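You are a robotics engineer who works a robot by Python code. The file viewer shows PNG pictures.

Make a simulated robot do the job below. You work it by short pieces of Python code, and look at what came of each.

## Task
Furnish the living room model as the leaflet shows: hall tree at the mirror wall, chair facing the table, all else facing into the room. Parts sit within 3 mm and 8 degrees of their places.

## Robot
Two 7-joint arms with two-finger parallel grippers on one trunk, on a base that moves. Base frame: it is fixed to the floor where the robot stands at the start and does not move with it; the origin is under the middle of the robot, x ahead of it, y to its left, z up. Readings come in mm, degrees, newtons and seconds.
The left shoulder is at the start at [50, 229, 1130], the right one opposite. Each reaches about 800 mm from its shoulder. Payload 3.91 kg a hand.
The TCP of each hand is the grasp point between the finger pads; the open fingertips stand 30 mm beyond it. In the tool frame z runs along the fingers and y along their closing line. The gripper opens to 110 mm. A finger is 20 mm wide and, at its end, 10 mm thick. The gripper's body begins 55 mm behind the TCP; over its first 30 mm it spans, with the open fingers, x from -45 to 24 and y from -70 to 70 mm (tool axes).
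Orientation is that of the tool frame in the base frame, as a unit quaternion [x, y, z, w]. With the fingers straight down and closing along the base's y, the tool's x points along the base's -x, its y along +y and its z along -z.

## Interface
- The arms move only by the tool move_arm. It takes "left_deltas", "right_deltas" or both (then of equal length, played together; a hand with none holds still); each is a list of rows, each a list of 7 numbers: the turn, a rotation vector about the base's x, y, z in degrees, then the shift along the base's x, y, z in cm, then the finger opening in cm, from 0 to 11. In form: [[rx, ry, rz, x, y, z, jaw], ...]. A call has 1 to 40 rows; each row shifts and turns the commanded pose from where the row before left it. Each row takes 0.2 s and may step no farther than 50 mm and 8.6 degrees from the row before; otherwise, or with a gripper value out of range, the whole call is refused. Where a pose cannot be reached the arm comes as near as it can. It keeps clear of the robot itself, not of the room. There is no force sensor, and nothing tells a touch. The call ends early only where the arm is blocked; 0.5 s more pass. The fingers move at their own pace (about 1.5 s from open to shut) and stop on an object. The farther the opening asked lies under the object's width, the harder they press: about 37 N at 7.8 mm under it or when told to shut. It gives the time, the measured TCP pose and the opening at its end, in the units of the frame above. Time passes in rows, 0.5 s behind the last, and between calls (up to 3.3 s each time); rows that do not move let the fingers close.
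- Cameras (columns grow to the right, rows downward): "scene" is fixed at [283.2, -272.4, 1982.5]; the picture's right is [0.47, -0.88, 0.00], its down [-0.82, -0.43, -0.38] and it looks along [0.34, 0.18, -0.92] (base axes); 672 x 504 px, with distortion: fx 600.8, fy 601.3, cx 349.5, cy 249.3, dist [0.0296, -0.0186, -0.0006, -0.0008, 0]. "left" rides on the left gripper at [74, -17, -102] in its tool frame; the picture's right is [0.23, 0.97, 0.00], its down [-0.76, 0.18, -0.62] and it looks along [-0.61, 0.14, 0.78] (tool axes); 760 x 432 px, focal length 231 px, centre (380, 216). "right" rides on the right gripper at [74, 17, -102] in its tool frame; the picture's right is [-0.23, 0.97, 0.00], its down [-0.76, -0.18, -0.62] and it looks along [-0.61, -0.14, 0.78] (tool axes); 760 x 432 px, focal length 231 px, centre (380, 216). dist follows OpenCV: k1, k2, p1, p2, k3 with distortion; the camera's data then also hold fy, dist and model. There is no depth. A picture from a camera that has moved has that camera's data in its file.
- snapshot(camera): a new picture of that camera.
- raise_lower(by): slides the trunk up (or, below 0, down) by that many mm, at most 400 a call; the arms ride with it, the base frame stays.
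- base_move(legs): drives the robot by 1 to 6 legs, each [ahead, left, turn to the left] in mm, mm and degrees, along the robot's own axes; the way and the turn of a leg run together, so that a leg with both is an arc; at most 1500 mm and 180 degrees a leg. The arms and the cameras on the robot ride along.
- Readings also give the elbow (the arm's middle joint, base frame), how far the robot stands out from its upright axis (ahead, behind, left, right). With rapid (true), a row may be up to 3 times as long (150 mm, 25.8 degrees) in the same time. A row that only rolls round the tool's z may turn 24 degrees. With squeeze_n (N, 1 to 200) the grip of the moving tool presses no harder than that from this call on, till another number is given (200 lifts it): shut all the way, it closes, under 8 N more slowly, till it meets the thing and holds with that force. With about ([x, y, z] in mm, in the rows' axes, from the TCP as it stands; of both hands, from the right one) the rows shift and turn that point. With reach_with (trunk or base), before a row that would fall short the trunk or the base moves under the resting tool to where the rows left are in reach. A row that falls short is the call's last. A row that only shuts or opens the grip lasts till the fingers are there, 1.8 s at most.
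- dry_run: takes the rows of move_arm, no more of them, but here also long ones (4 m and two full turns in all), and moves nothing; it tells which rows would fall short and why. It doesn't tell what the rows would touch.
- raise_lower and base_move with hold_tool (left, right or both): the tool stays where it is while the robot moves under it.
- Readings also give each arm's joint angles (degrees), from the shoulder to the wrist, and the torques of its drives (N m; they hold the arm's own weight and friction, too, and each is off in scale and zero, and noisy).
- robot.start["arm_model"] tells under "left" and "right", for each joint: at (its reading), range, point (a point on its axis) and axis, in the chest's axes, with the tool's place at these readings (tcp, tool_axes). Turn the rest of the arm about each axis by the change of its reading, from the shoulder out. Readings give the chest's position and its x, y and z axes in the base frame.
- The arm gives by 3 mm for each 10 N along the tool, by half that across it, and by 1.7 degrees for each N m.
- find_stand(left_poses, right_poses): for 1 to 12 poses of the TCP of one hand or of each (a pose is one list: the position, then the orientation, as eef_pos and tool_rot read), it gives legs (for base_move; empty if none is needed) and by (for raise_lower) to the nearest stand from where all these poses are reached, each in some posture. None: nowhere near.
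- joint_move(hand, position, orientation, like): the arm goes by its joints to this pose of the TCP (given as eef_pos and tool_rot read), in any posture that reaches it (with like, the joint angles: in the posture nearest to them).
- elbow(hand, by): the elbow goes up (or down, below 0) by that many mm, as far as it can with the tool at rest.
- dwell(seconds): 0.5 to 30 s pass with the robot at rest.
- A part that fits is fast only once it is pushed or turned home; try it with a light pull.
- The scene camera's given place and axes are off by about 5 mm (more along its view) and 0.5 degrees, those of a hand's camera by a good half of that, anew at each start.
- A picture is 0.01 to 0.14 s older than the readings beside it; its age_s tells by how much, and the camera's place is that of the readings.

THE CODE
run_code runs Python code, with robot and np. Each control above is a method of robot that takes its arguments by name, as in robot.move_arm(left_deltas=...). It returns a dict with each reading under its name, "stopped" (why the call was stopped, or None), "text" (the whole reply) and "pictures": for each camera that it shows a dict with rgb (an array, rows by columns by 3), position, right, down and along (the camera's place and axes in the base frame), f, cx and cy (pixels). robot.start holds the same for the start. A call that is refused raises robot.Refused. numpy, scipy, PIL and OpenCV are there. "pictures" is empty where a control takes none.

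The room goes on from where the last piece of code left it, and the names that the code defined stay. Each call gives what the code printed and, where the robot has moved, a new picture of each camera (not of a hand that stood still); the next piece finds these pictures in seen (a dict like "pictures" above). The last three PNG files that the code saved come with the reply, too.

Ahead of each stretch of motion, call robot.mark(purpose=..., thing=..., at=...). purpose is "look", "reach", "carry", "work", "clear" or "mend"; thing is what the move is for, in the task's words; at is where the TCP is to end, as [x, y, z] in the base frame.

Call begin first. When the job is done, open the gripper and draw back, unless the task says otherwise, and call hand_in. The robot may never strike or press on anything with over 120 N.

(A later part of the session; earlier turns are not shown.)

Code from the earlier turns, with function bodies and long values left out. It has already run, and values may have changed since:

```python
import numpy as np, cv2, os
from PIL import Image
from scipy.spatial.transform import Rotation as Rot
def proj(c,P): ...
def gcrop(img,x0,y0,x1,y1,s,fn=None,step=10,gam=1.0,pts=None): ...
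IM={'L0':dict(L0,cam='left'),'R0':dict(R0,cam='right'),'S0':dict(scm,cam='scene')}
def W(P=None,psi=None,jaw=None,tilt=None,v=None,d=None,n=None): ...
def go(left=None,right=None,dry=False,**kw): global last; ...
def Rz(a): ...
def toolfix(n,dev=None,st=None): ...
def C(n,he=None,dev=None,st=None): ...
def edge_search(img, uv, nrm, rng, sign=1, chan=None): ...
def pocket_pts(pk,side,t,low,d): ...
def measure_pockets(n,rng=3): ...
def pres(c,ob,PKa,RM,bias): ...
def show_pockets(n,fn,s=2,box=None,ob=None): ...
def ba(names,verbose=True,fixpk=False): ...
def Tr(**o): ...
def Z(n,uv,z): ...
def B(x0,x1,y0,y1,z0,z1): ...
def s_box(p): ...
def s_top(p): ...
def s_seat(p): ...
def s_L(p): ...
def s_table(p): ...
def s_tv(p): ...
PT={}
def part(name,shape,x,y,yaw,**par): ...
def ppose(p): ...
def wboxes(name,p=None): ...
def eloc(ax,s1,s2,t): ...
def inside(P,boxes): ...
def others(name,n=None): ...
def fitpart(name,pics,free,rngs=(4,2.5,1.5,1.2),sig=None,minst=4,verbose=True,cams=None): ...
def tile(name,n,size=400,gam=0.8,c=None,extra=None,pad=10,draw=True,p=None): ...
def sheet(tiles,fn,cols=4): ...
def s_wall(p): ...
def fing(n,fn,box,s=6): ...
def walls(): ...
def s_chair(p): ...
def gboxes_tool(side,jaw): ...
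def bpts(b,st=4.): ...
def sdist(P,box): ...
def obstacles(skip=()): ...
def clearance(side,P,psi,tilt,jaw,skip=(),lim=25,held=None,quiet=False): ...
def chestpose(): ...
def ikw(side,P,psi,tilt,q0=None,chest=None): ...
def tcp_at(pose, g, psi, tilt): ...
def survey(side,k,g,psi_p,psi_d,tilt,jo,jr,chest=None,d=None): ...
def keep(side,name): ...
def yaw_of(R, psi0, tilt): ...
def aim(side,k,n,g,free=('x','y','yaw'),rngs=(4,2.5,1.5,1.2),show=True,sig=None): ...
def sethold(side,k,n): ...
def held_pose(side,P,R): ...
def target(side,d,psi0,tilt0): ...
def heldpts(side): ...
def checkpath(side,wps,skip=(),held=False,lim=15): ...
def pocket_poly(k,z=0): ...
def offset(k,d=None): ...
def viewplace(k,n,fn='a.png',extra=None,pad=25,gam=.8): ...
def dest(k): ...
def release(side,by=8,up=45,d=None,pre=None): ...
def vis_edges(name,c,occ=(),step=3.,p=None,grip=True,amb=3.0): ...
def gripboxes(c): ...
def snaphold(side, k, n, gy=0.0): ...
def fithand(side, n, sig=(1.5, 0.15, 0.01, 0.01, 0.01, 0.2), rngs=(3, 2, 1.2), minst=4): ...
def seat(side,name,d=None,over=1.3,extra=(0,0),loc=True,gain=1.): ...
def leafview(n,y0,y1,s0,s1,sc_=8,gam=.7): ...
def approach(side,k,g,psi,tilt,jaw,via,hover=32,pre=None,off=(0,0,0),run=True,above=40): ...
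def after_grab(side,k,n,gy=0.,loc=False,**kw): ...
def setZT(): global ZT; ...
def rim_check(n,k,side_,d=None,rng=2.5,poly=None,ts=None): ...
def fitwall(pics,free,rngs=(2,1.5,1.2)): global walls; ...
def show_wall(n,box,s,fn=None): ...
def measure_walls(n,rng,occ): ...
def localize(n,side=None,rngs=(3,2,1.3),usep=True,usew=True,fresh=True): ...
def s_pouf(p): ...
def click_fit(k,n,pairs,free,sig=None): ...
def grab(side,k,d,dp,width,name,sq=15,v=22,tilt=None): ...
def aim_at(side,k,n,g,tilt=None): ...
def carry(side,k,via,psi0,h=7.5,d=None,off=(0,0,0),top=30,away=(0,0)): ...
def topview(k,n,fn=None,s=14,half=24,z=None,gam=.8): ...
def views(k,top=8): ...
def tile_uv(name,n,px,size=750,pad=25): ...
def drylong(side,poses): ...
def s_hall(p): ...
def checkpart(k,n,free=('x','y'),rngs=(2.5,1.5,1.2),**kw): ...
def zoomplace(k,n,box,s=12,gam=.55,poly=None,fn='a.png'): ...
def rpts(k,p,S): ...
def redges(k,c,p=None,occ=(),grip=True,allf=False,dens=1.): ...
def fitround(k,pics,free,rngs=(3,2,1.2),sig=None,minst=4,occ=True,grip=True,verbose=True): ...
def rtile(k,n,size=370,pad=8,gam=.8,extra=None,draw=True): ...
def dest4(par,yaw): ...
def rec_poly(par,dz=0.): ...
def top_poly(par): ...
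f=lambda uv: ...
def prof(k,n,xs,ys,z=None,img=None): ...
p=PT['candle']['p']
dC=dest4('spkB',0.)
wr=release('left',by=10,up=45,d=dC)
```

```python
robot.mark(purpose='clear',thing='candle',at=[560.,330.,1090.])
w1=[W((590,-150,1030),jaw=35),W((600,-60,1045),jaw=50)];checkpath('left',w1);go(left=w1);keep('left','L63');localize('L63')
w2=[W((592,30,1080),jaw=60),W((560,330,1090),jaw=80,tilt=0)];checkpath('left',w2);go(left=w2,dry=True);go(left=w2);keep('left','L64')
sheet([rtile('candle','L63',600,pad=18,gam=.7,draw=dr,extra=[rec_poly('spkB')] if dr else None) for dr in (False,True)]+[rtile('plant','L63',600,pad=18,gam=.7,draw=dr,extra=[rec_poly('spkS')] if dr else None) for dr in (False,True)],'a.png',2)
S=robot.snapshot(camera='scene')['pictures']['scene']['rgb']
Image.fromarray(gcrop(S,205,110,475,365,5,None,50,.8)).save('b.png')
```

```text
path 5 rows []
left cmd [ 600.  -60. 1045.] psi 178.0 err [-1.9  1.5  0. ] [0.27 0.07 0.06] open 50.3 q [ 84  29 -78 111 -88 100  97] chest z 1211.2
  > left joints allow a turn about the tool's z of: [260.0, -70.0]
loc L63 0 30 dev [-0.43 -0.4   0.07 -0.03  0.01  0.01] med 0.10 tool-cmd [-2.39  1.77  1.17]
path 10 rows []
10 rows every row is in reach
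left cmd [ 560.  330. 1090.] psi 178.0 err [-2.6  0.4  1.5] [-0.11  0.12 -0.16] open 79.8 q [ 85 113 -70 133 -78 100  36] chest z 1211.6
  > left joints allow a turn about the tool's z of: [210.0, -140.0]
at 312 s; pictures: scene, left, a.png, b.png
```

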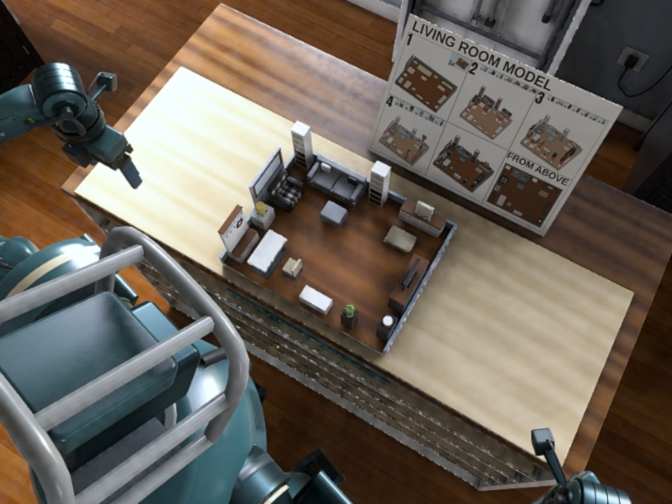

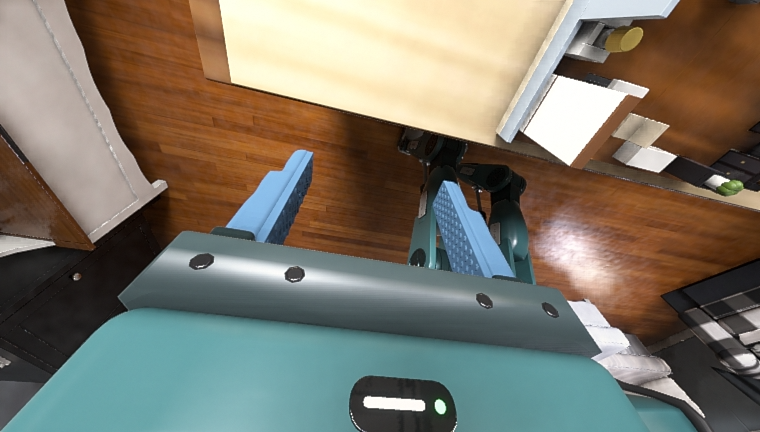

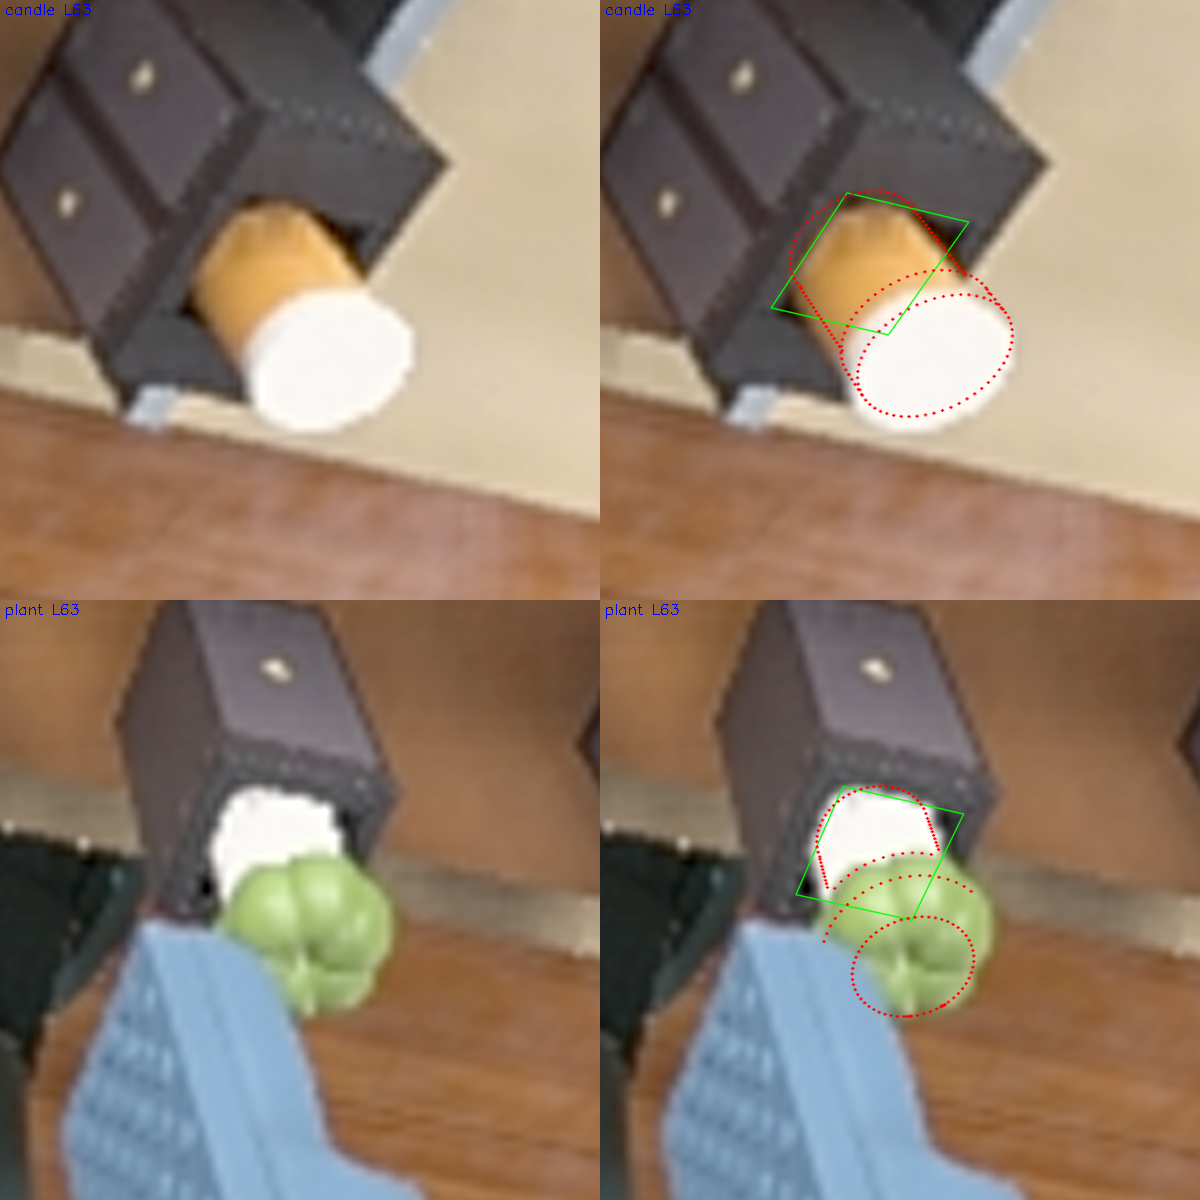

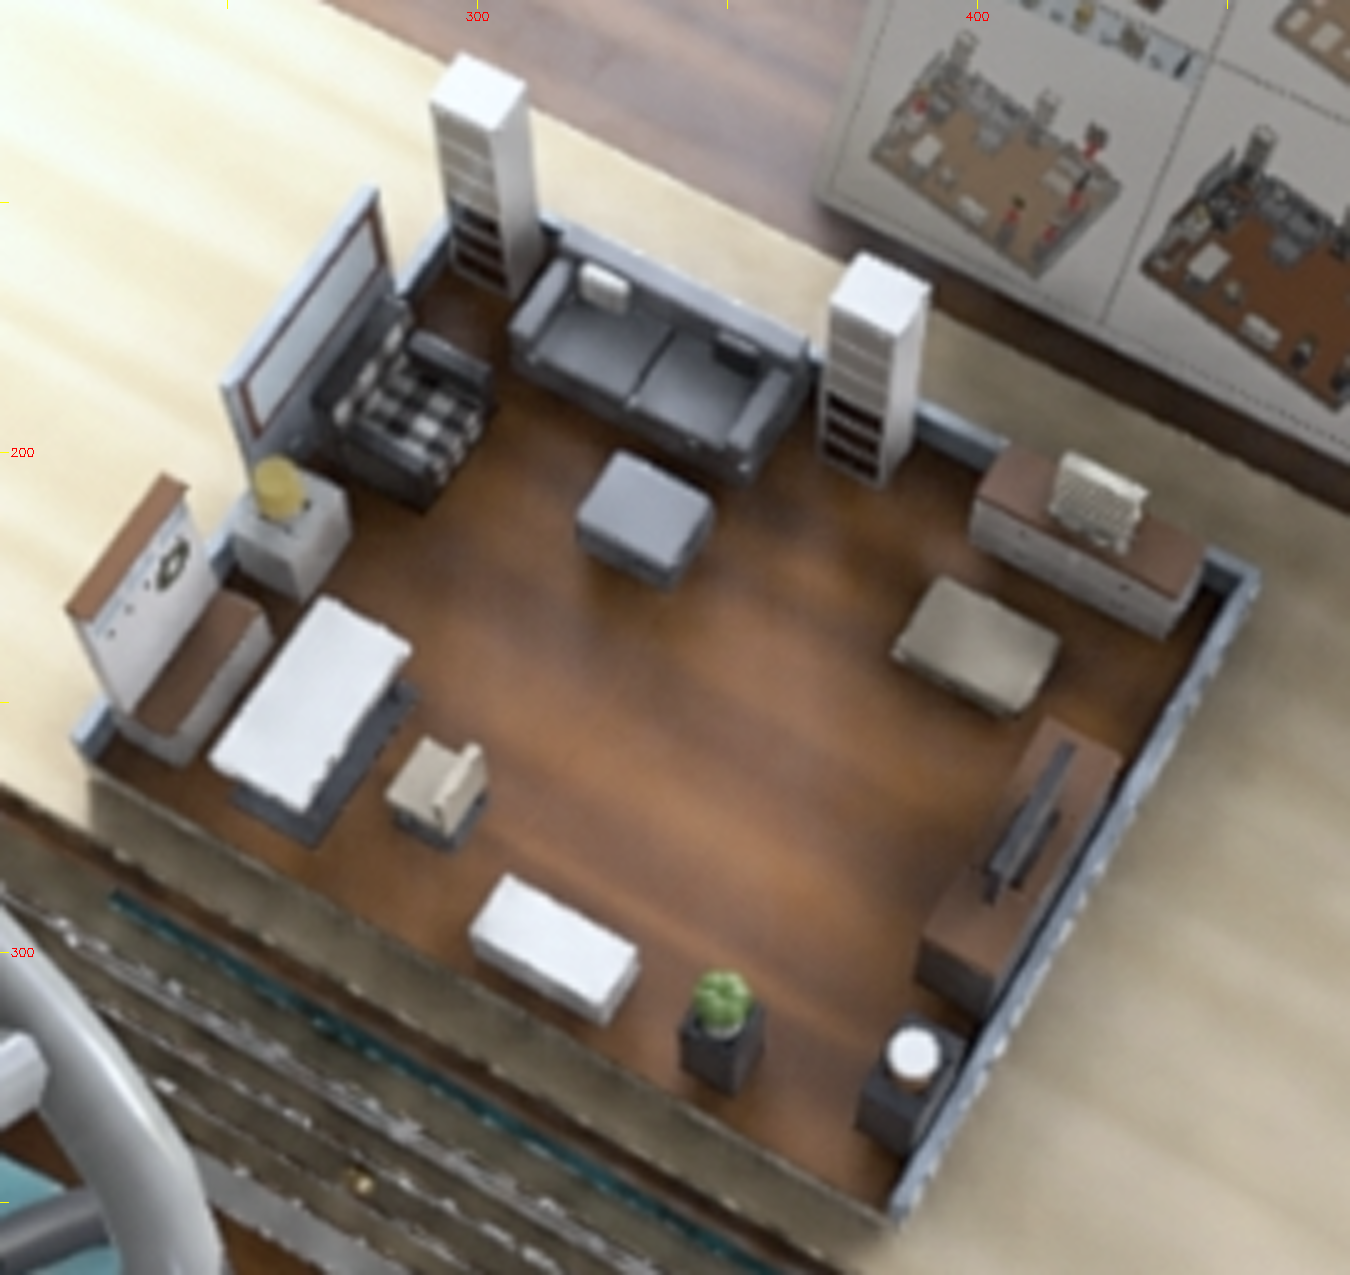

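```python
sets={'sofa':['L52','L54','R37','R38','R41','R45','R46'],'bookL':['L47','L49','R41','L25'],'bookR':['L52','L54','L53'],'sideW':['R54','R55','R56','L52','L54'],'otto':['L29','L30','R37','R38','R45','R46'],
'ctable':['R54','R55','R56','L41','R39'],'arm':['L47','L49','R41','L54'],'night':['L47','L49','R41','R37','L64'],'hall':['L47','L49','L64','R51'],'table':['L47','L49','R41','R49','R51','L63'],
'chair':['L37','L38','R49','R51','L62','L63'],'bench':['R49','R51','L57','L62','L63'],'spkS':['R51','R56','L57','L62','L63'],'spkB':['R49','R51','R56','L62','L63'],'sideD':['R56','R47','L62','L63','R52']}
for n in ('L64',): localize(n)
for k,ns in sets.items():
    p0=dict(PT[k]['p']);fr=['x','y','z','yaw']
    PT[k]['p'].update(dest(k));fitpart(k,ns,fr,rngs=(2,1.5,1.2),sig=dict(x=1.5,y=1.5,z=2.5,yaw=2),verbose=False);q=PT[k]['p'];d_=dest(k)
    print('%-7s'%k,' '.join('%s %+.1f'%(a,q[a]-d_[a]) for a in fr));PT[k]['p'].update(p0)
for k,par,ns in (('tv','sideD',['R56','L62','L63','L55']),('frame','sideW',['L54'])):
    checkpart(k,ns,('x','y','z','yaw'),rngs=(2,1.5,1.2),sig=dict(x=1.5,y=1.5,z=1.5,yaw=2))
for k,ns in (('candle',['L62','L63']),('lampY',['L49','L54','L64'])):
    p0=dict(PT[k]['p']);pr=PT[k]['prof'];PT[k]['prof']=lambda p,pr=pr:[f[:4]+(f[4].replace('b','') if i==0 else f[4],) for i,f in enumerate(pr(p))]
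    fitround(k,ns,['x','y','z','rx','ry'],occ=False,sig=dict(x=1,y=1,z=2,rx=3,ry=3),verbose=False);q=PT[k]['p'];print(k,{a:round(q[a]-p0[a],1) for a in ('x','y','z','rx','ry')});PT[k]['p'].update(p0);PT[k]['prof']=pr
# leaflet, flattened
Rl=Rz(-2.4)@Rot.from_euler('y',32,degrees=True).as_matrix();o=np.array([919,-184,855.])
def flat(n,y0,y1,z0,z1,s=5):
    Y,Zz=np.meshgrid(np.arange(y0,y1,-1/s),np.arange(z1,z0,-1/s));P=o+np.stack([0*Y,Y,Zz],-1).reshape(-1,3)@Rl.T
    uv=proj(C(n),P).reshape(Y.shape+(2,)).astype(np.float32);return (255*(cv2.remap(C(n)['rgb'],uv[...,0],uv[...,1],cv2.INTER_CUBIC)/255.)**.6).astype(np.uint8)
Image.fromarray(flat('R56',70,-215,0,150)).save('a.png')
```

```text
loc L64 0 63 dev [-0.46 -0.76  0.68 -0.07  0.02 -0.02] med 0.18 tool-cmd [-2.67  0.35  3.38]
sofa    x +0.2 y +0.4 z -0.3 yaw +0.3
bookL   x +0.2 y +0.7 z -0.6 yaw -0.7
bookR   x +0.3 y -0.3 z +0.0 yaw -0.2
sideW   x +0.0 y -0.9 z -0.0 yaw -0.2
otto    x -0.3 y +0.6 z -0.1 yaw +0.4
ctable  x -0.2 y -1.1 z +0.3 yaw -0.2
arm     x +0.6 y -1.6 z +1.0 yaw +0.3
night   x +0.2 y -0.2 z +0.7 yaw -0.0
hall    x +0.7 y +0.8 z +0.2 yaw +0.1
table   x -0.1 y +0.8 z +0.3 yaw -0.0
chair   x +0.5 y -0.7 z +0.1 yaw -0.4
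bench   x +0.1 y +0.4 z +0.4 yaw -0.5
spkS    x -0.7 y +0.1 z -0.0 yaw -5.3
spkB    x -0.8 y -0.2 z +1.4 yaw +1.1
sideD   x -0.2 y +0.5 z +0.0 yaw +0.2
tv ['R56', 'L62', 'L63', 'L55'] {'x': np.float64(0.16), 'y': np.float64(-0.12), 'z': np.float64(1.22), 'yaw': 0.16}
frame ['L54'] {'x': np.float64(0.24), 'y': np.float64(0.3), 'z': np.float64(3.47), 'yaw': -0.2}
candle {'x': np.float64(-1.1), 'y': np.float64(-0.1), 'z': np.float64(1.2), 'rx': 0.6, 'ry': 0.2}
lampY {'x': -0.5, 'y': -0.2, 'z': np.float64(1.7), 'rx': 0.0, 'ry': 0.1}
at 312 s; pictures: a.png
```

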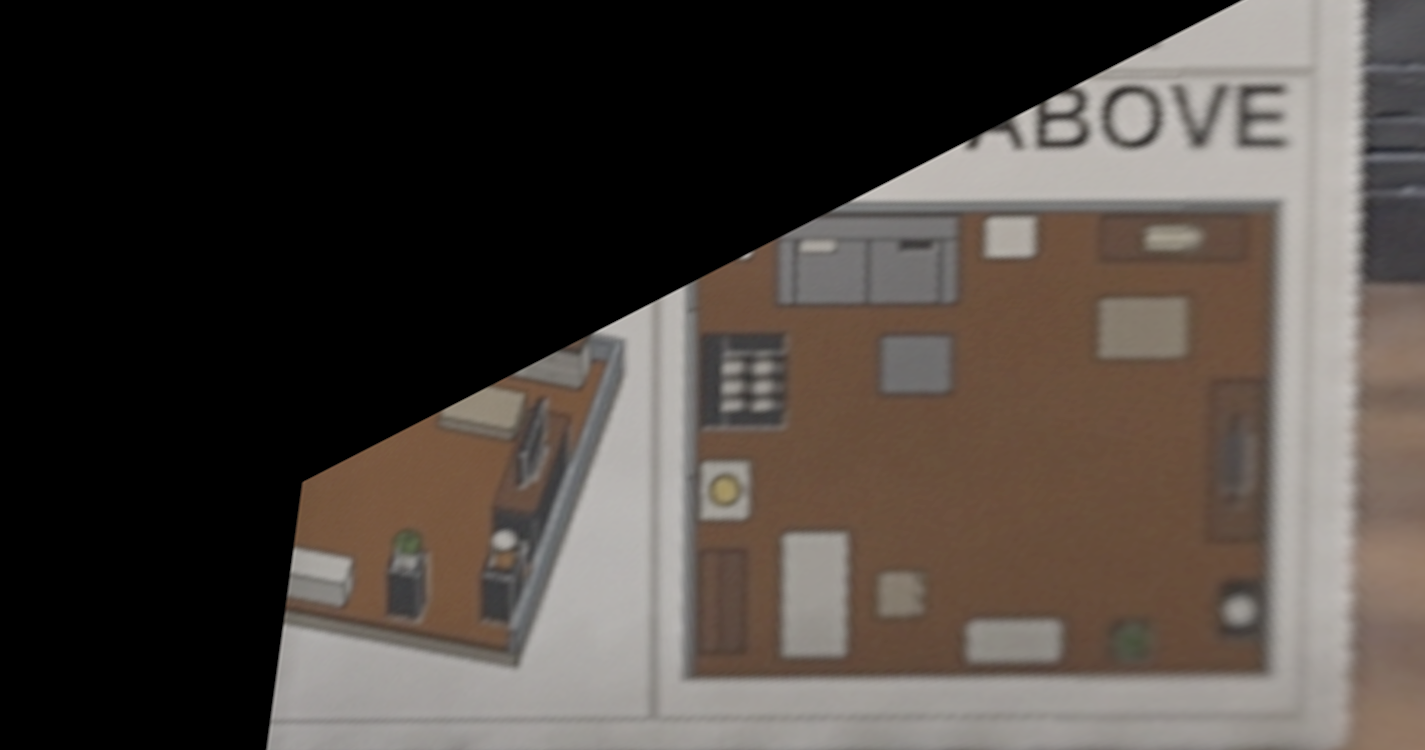

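```python
PT['spkS']['p'].update(dest('spkS'))
sheet([tile('spkS',n,370,pad=8,gam=.6,draw=dr,extra=[pocket_poly('spkS')] if dr else None) for dr in (False,True) for n in ('L62','L63','R56','R51')],'a.png',4)
late=list(IM)[list(IM).index('L54'):]
print([(float(a),b,c) for a,b,c in views('frame',200) if b in late])
keep('scene','S2')
sheet([tile('frame',n,480,pad=14,gam=.7,draw=dr,extra=[top_poly('sideW')] if dr else None) for dr in (False,True) for n in ('S2','L55','L54')],'b.png',3)
checkpart('sideW','L54',('x','y','z'),rngs=(1.5,1.2),sig=dict(x=1.5,y=1.5,z=1.5));checkpart('frame','L53',('x','y','z','yaw'),rngs=(2,1.5,1.2),sig=dict(x=1.5,y=1.5,z=1.5,yaw=2))
sheet([topview('sideW',n,s=8,half=48,gam=.6) for n in ('L53','L54')],'c.png',2)
```

```text
[(1.3, 'L54', [379, 160])]
sideW L54 {'x': np.float64(1.14), 'y': np.float64(0.02), 'z': np.float64(0.6)}
frame L53 {'x': np.float64(-0.96), 'y': np.float64(0.17), 'z': np.float64(0.66), 'yaw': -0.2}
at 312 s; pictures: a.png, b.png, c.png
```

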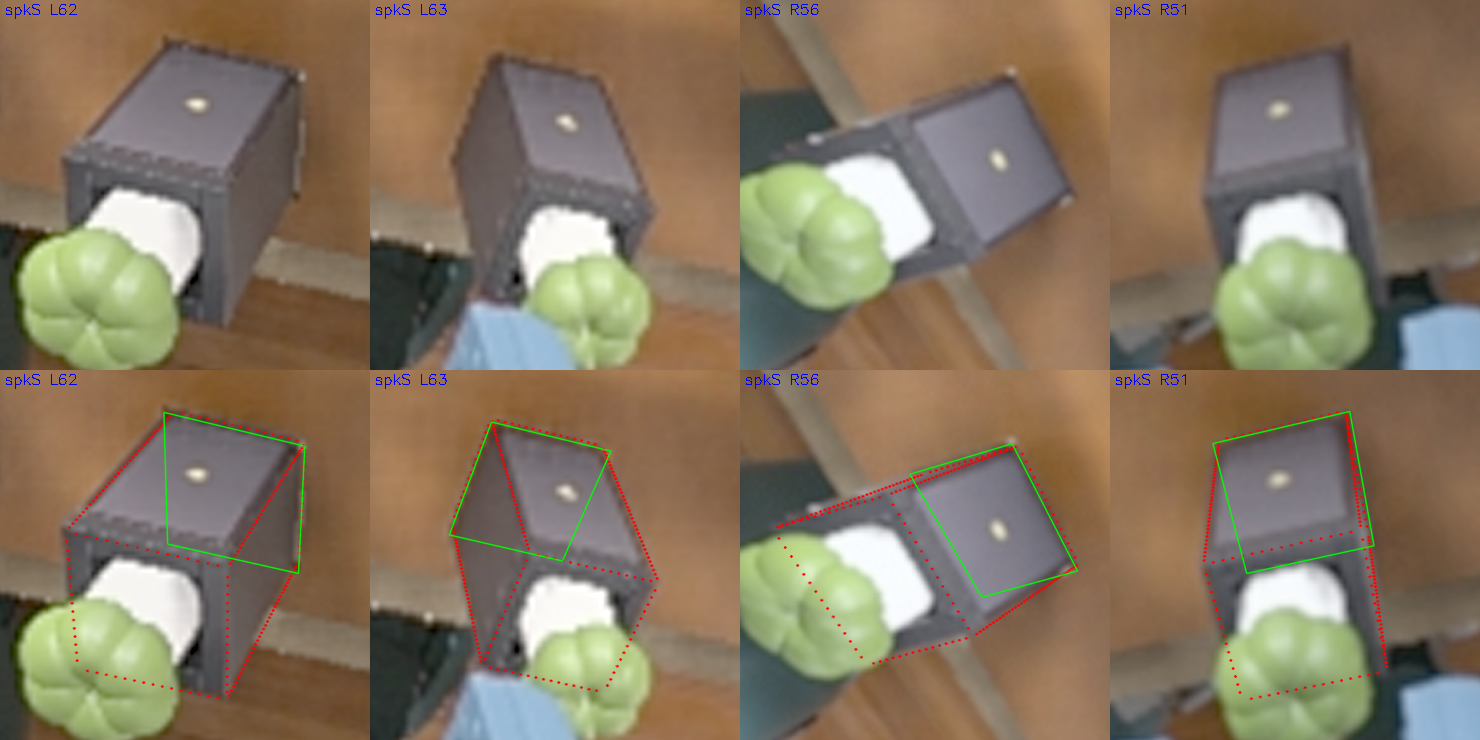

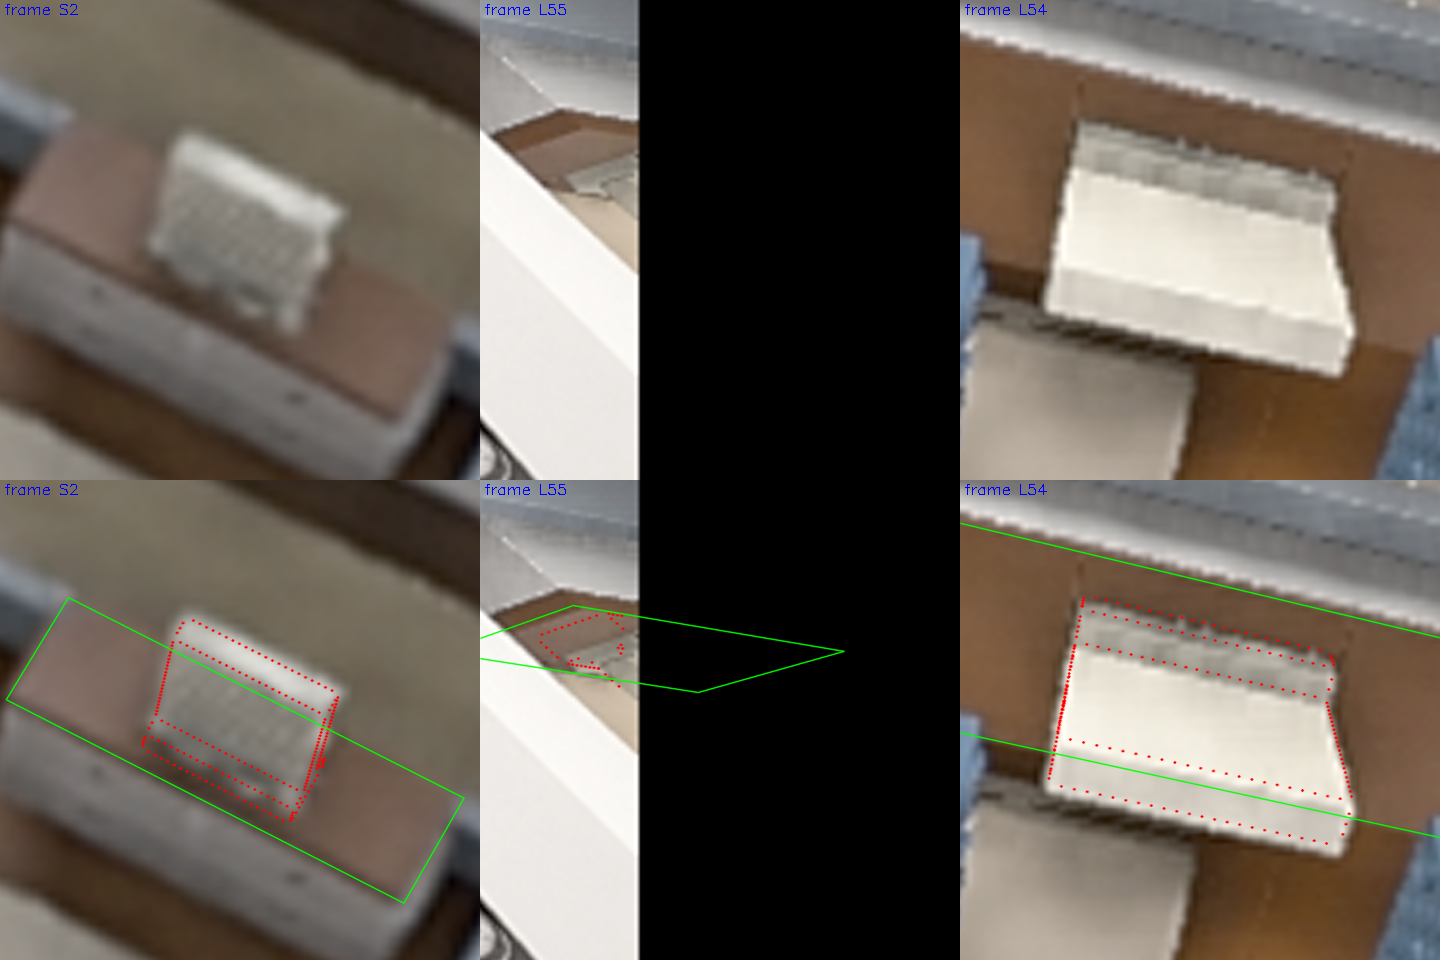

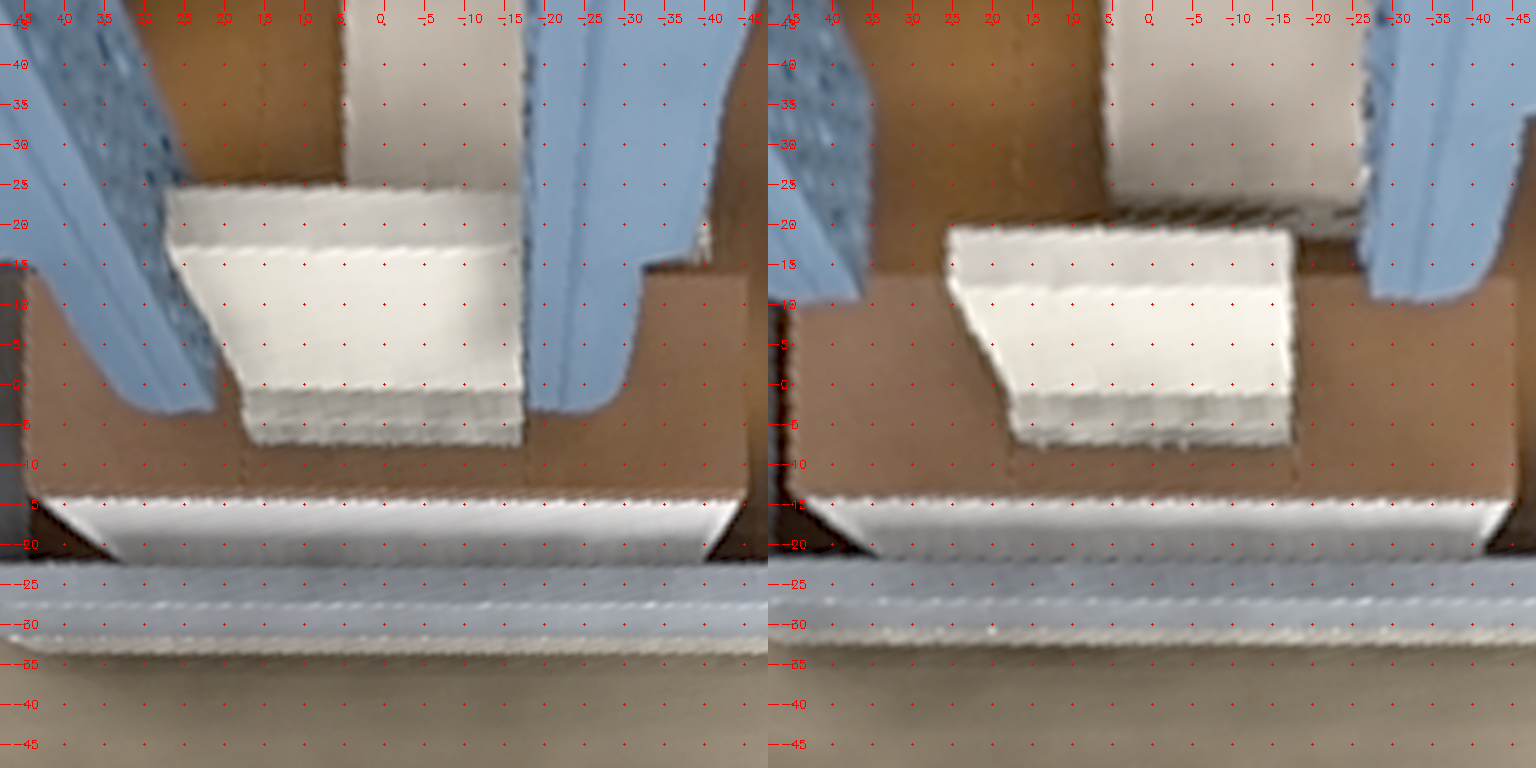

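Request:
hand_in()

```text
Handed in.
```

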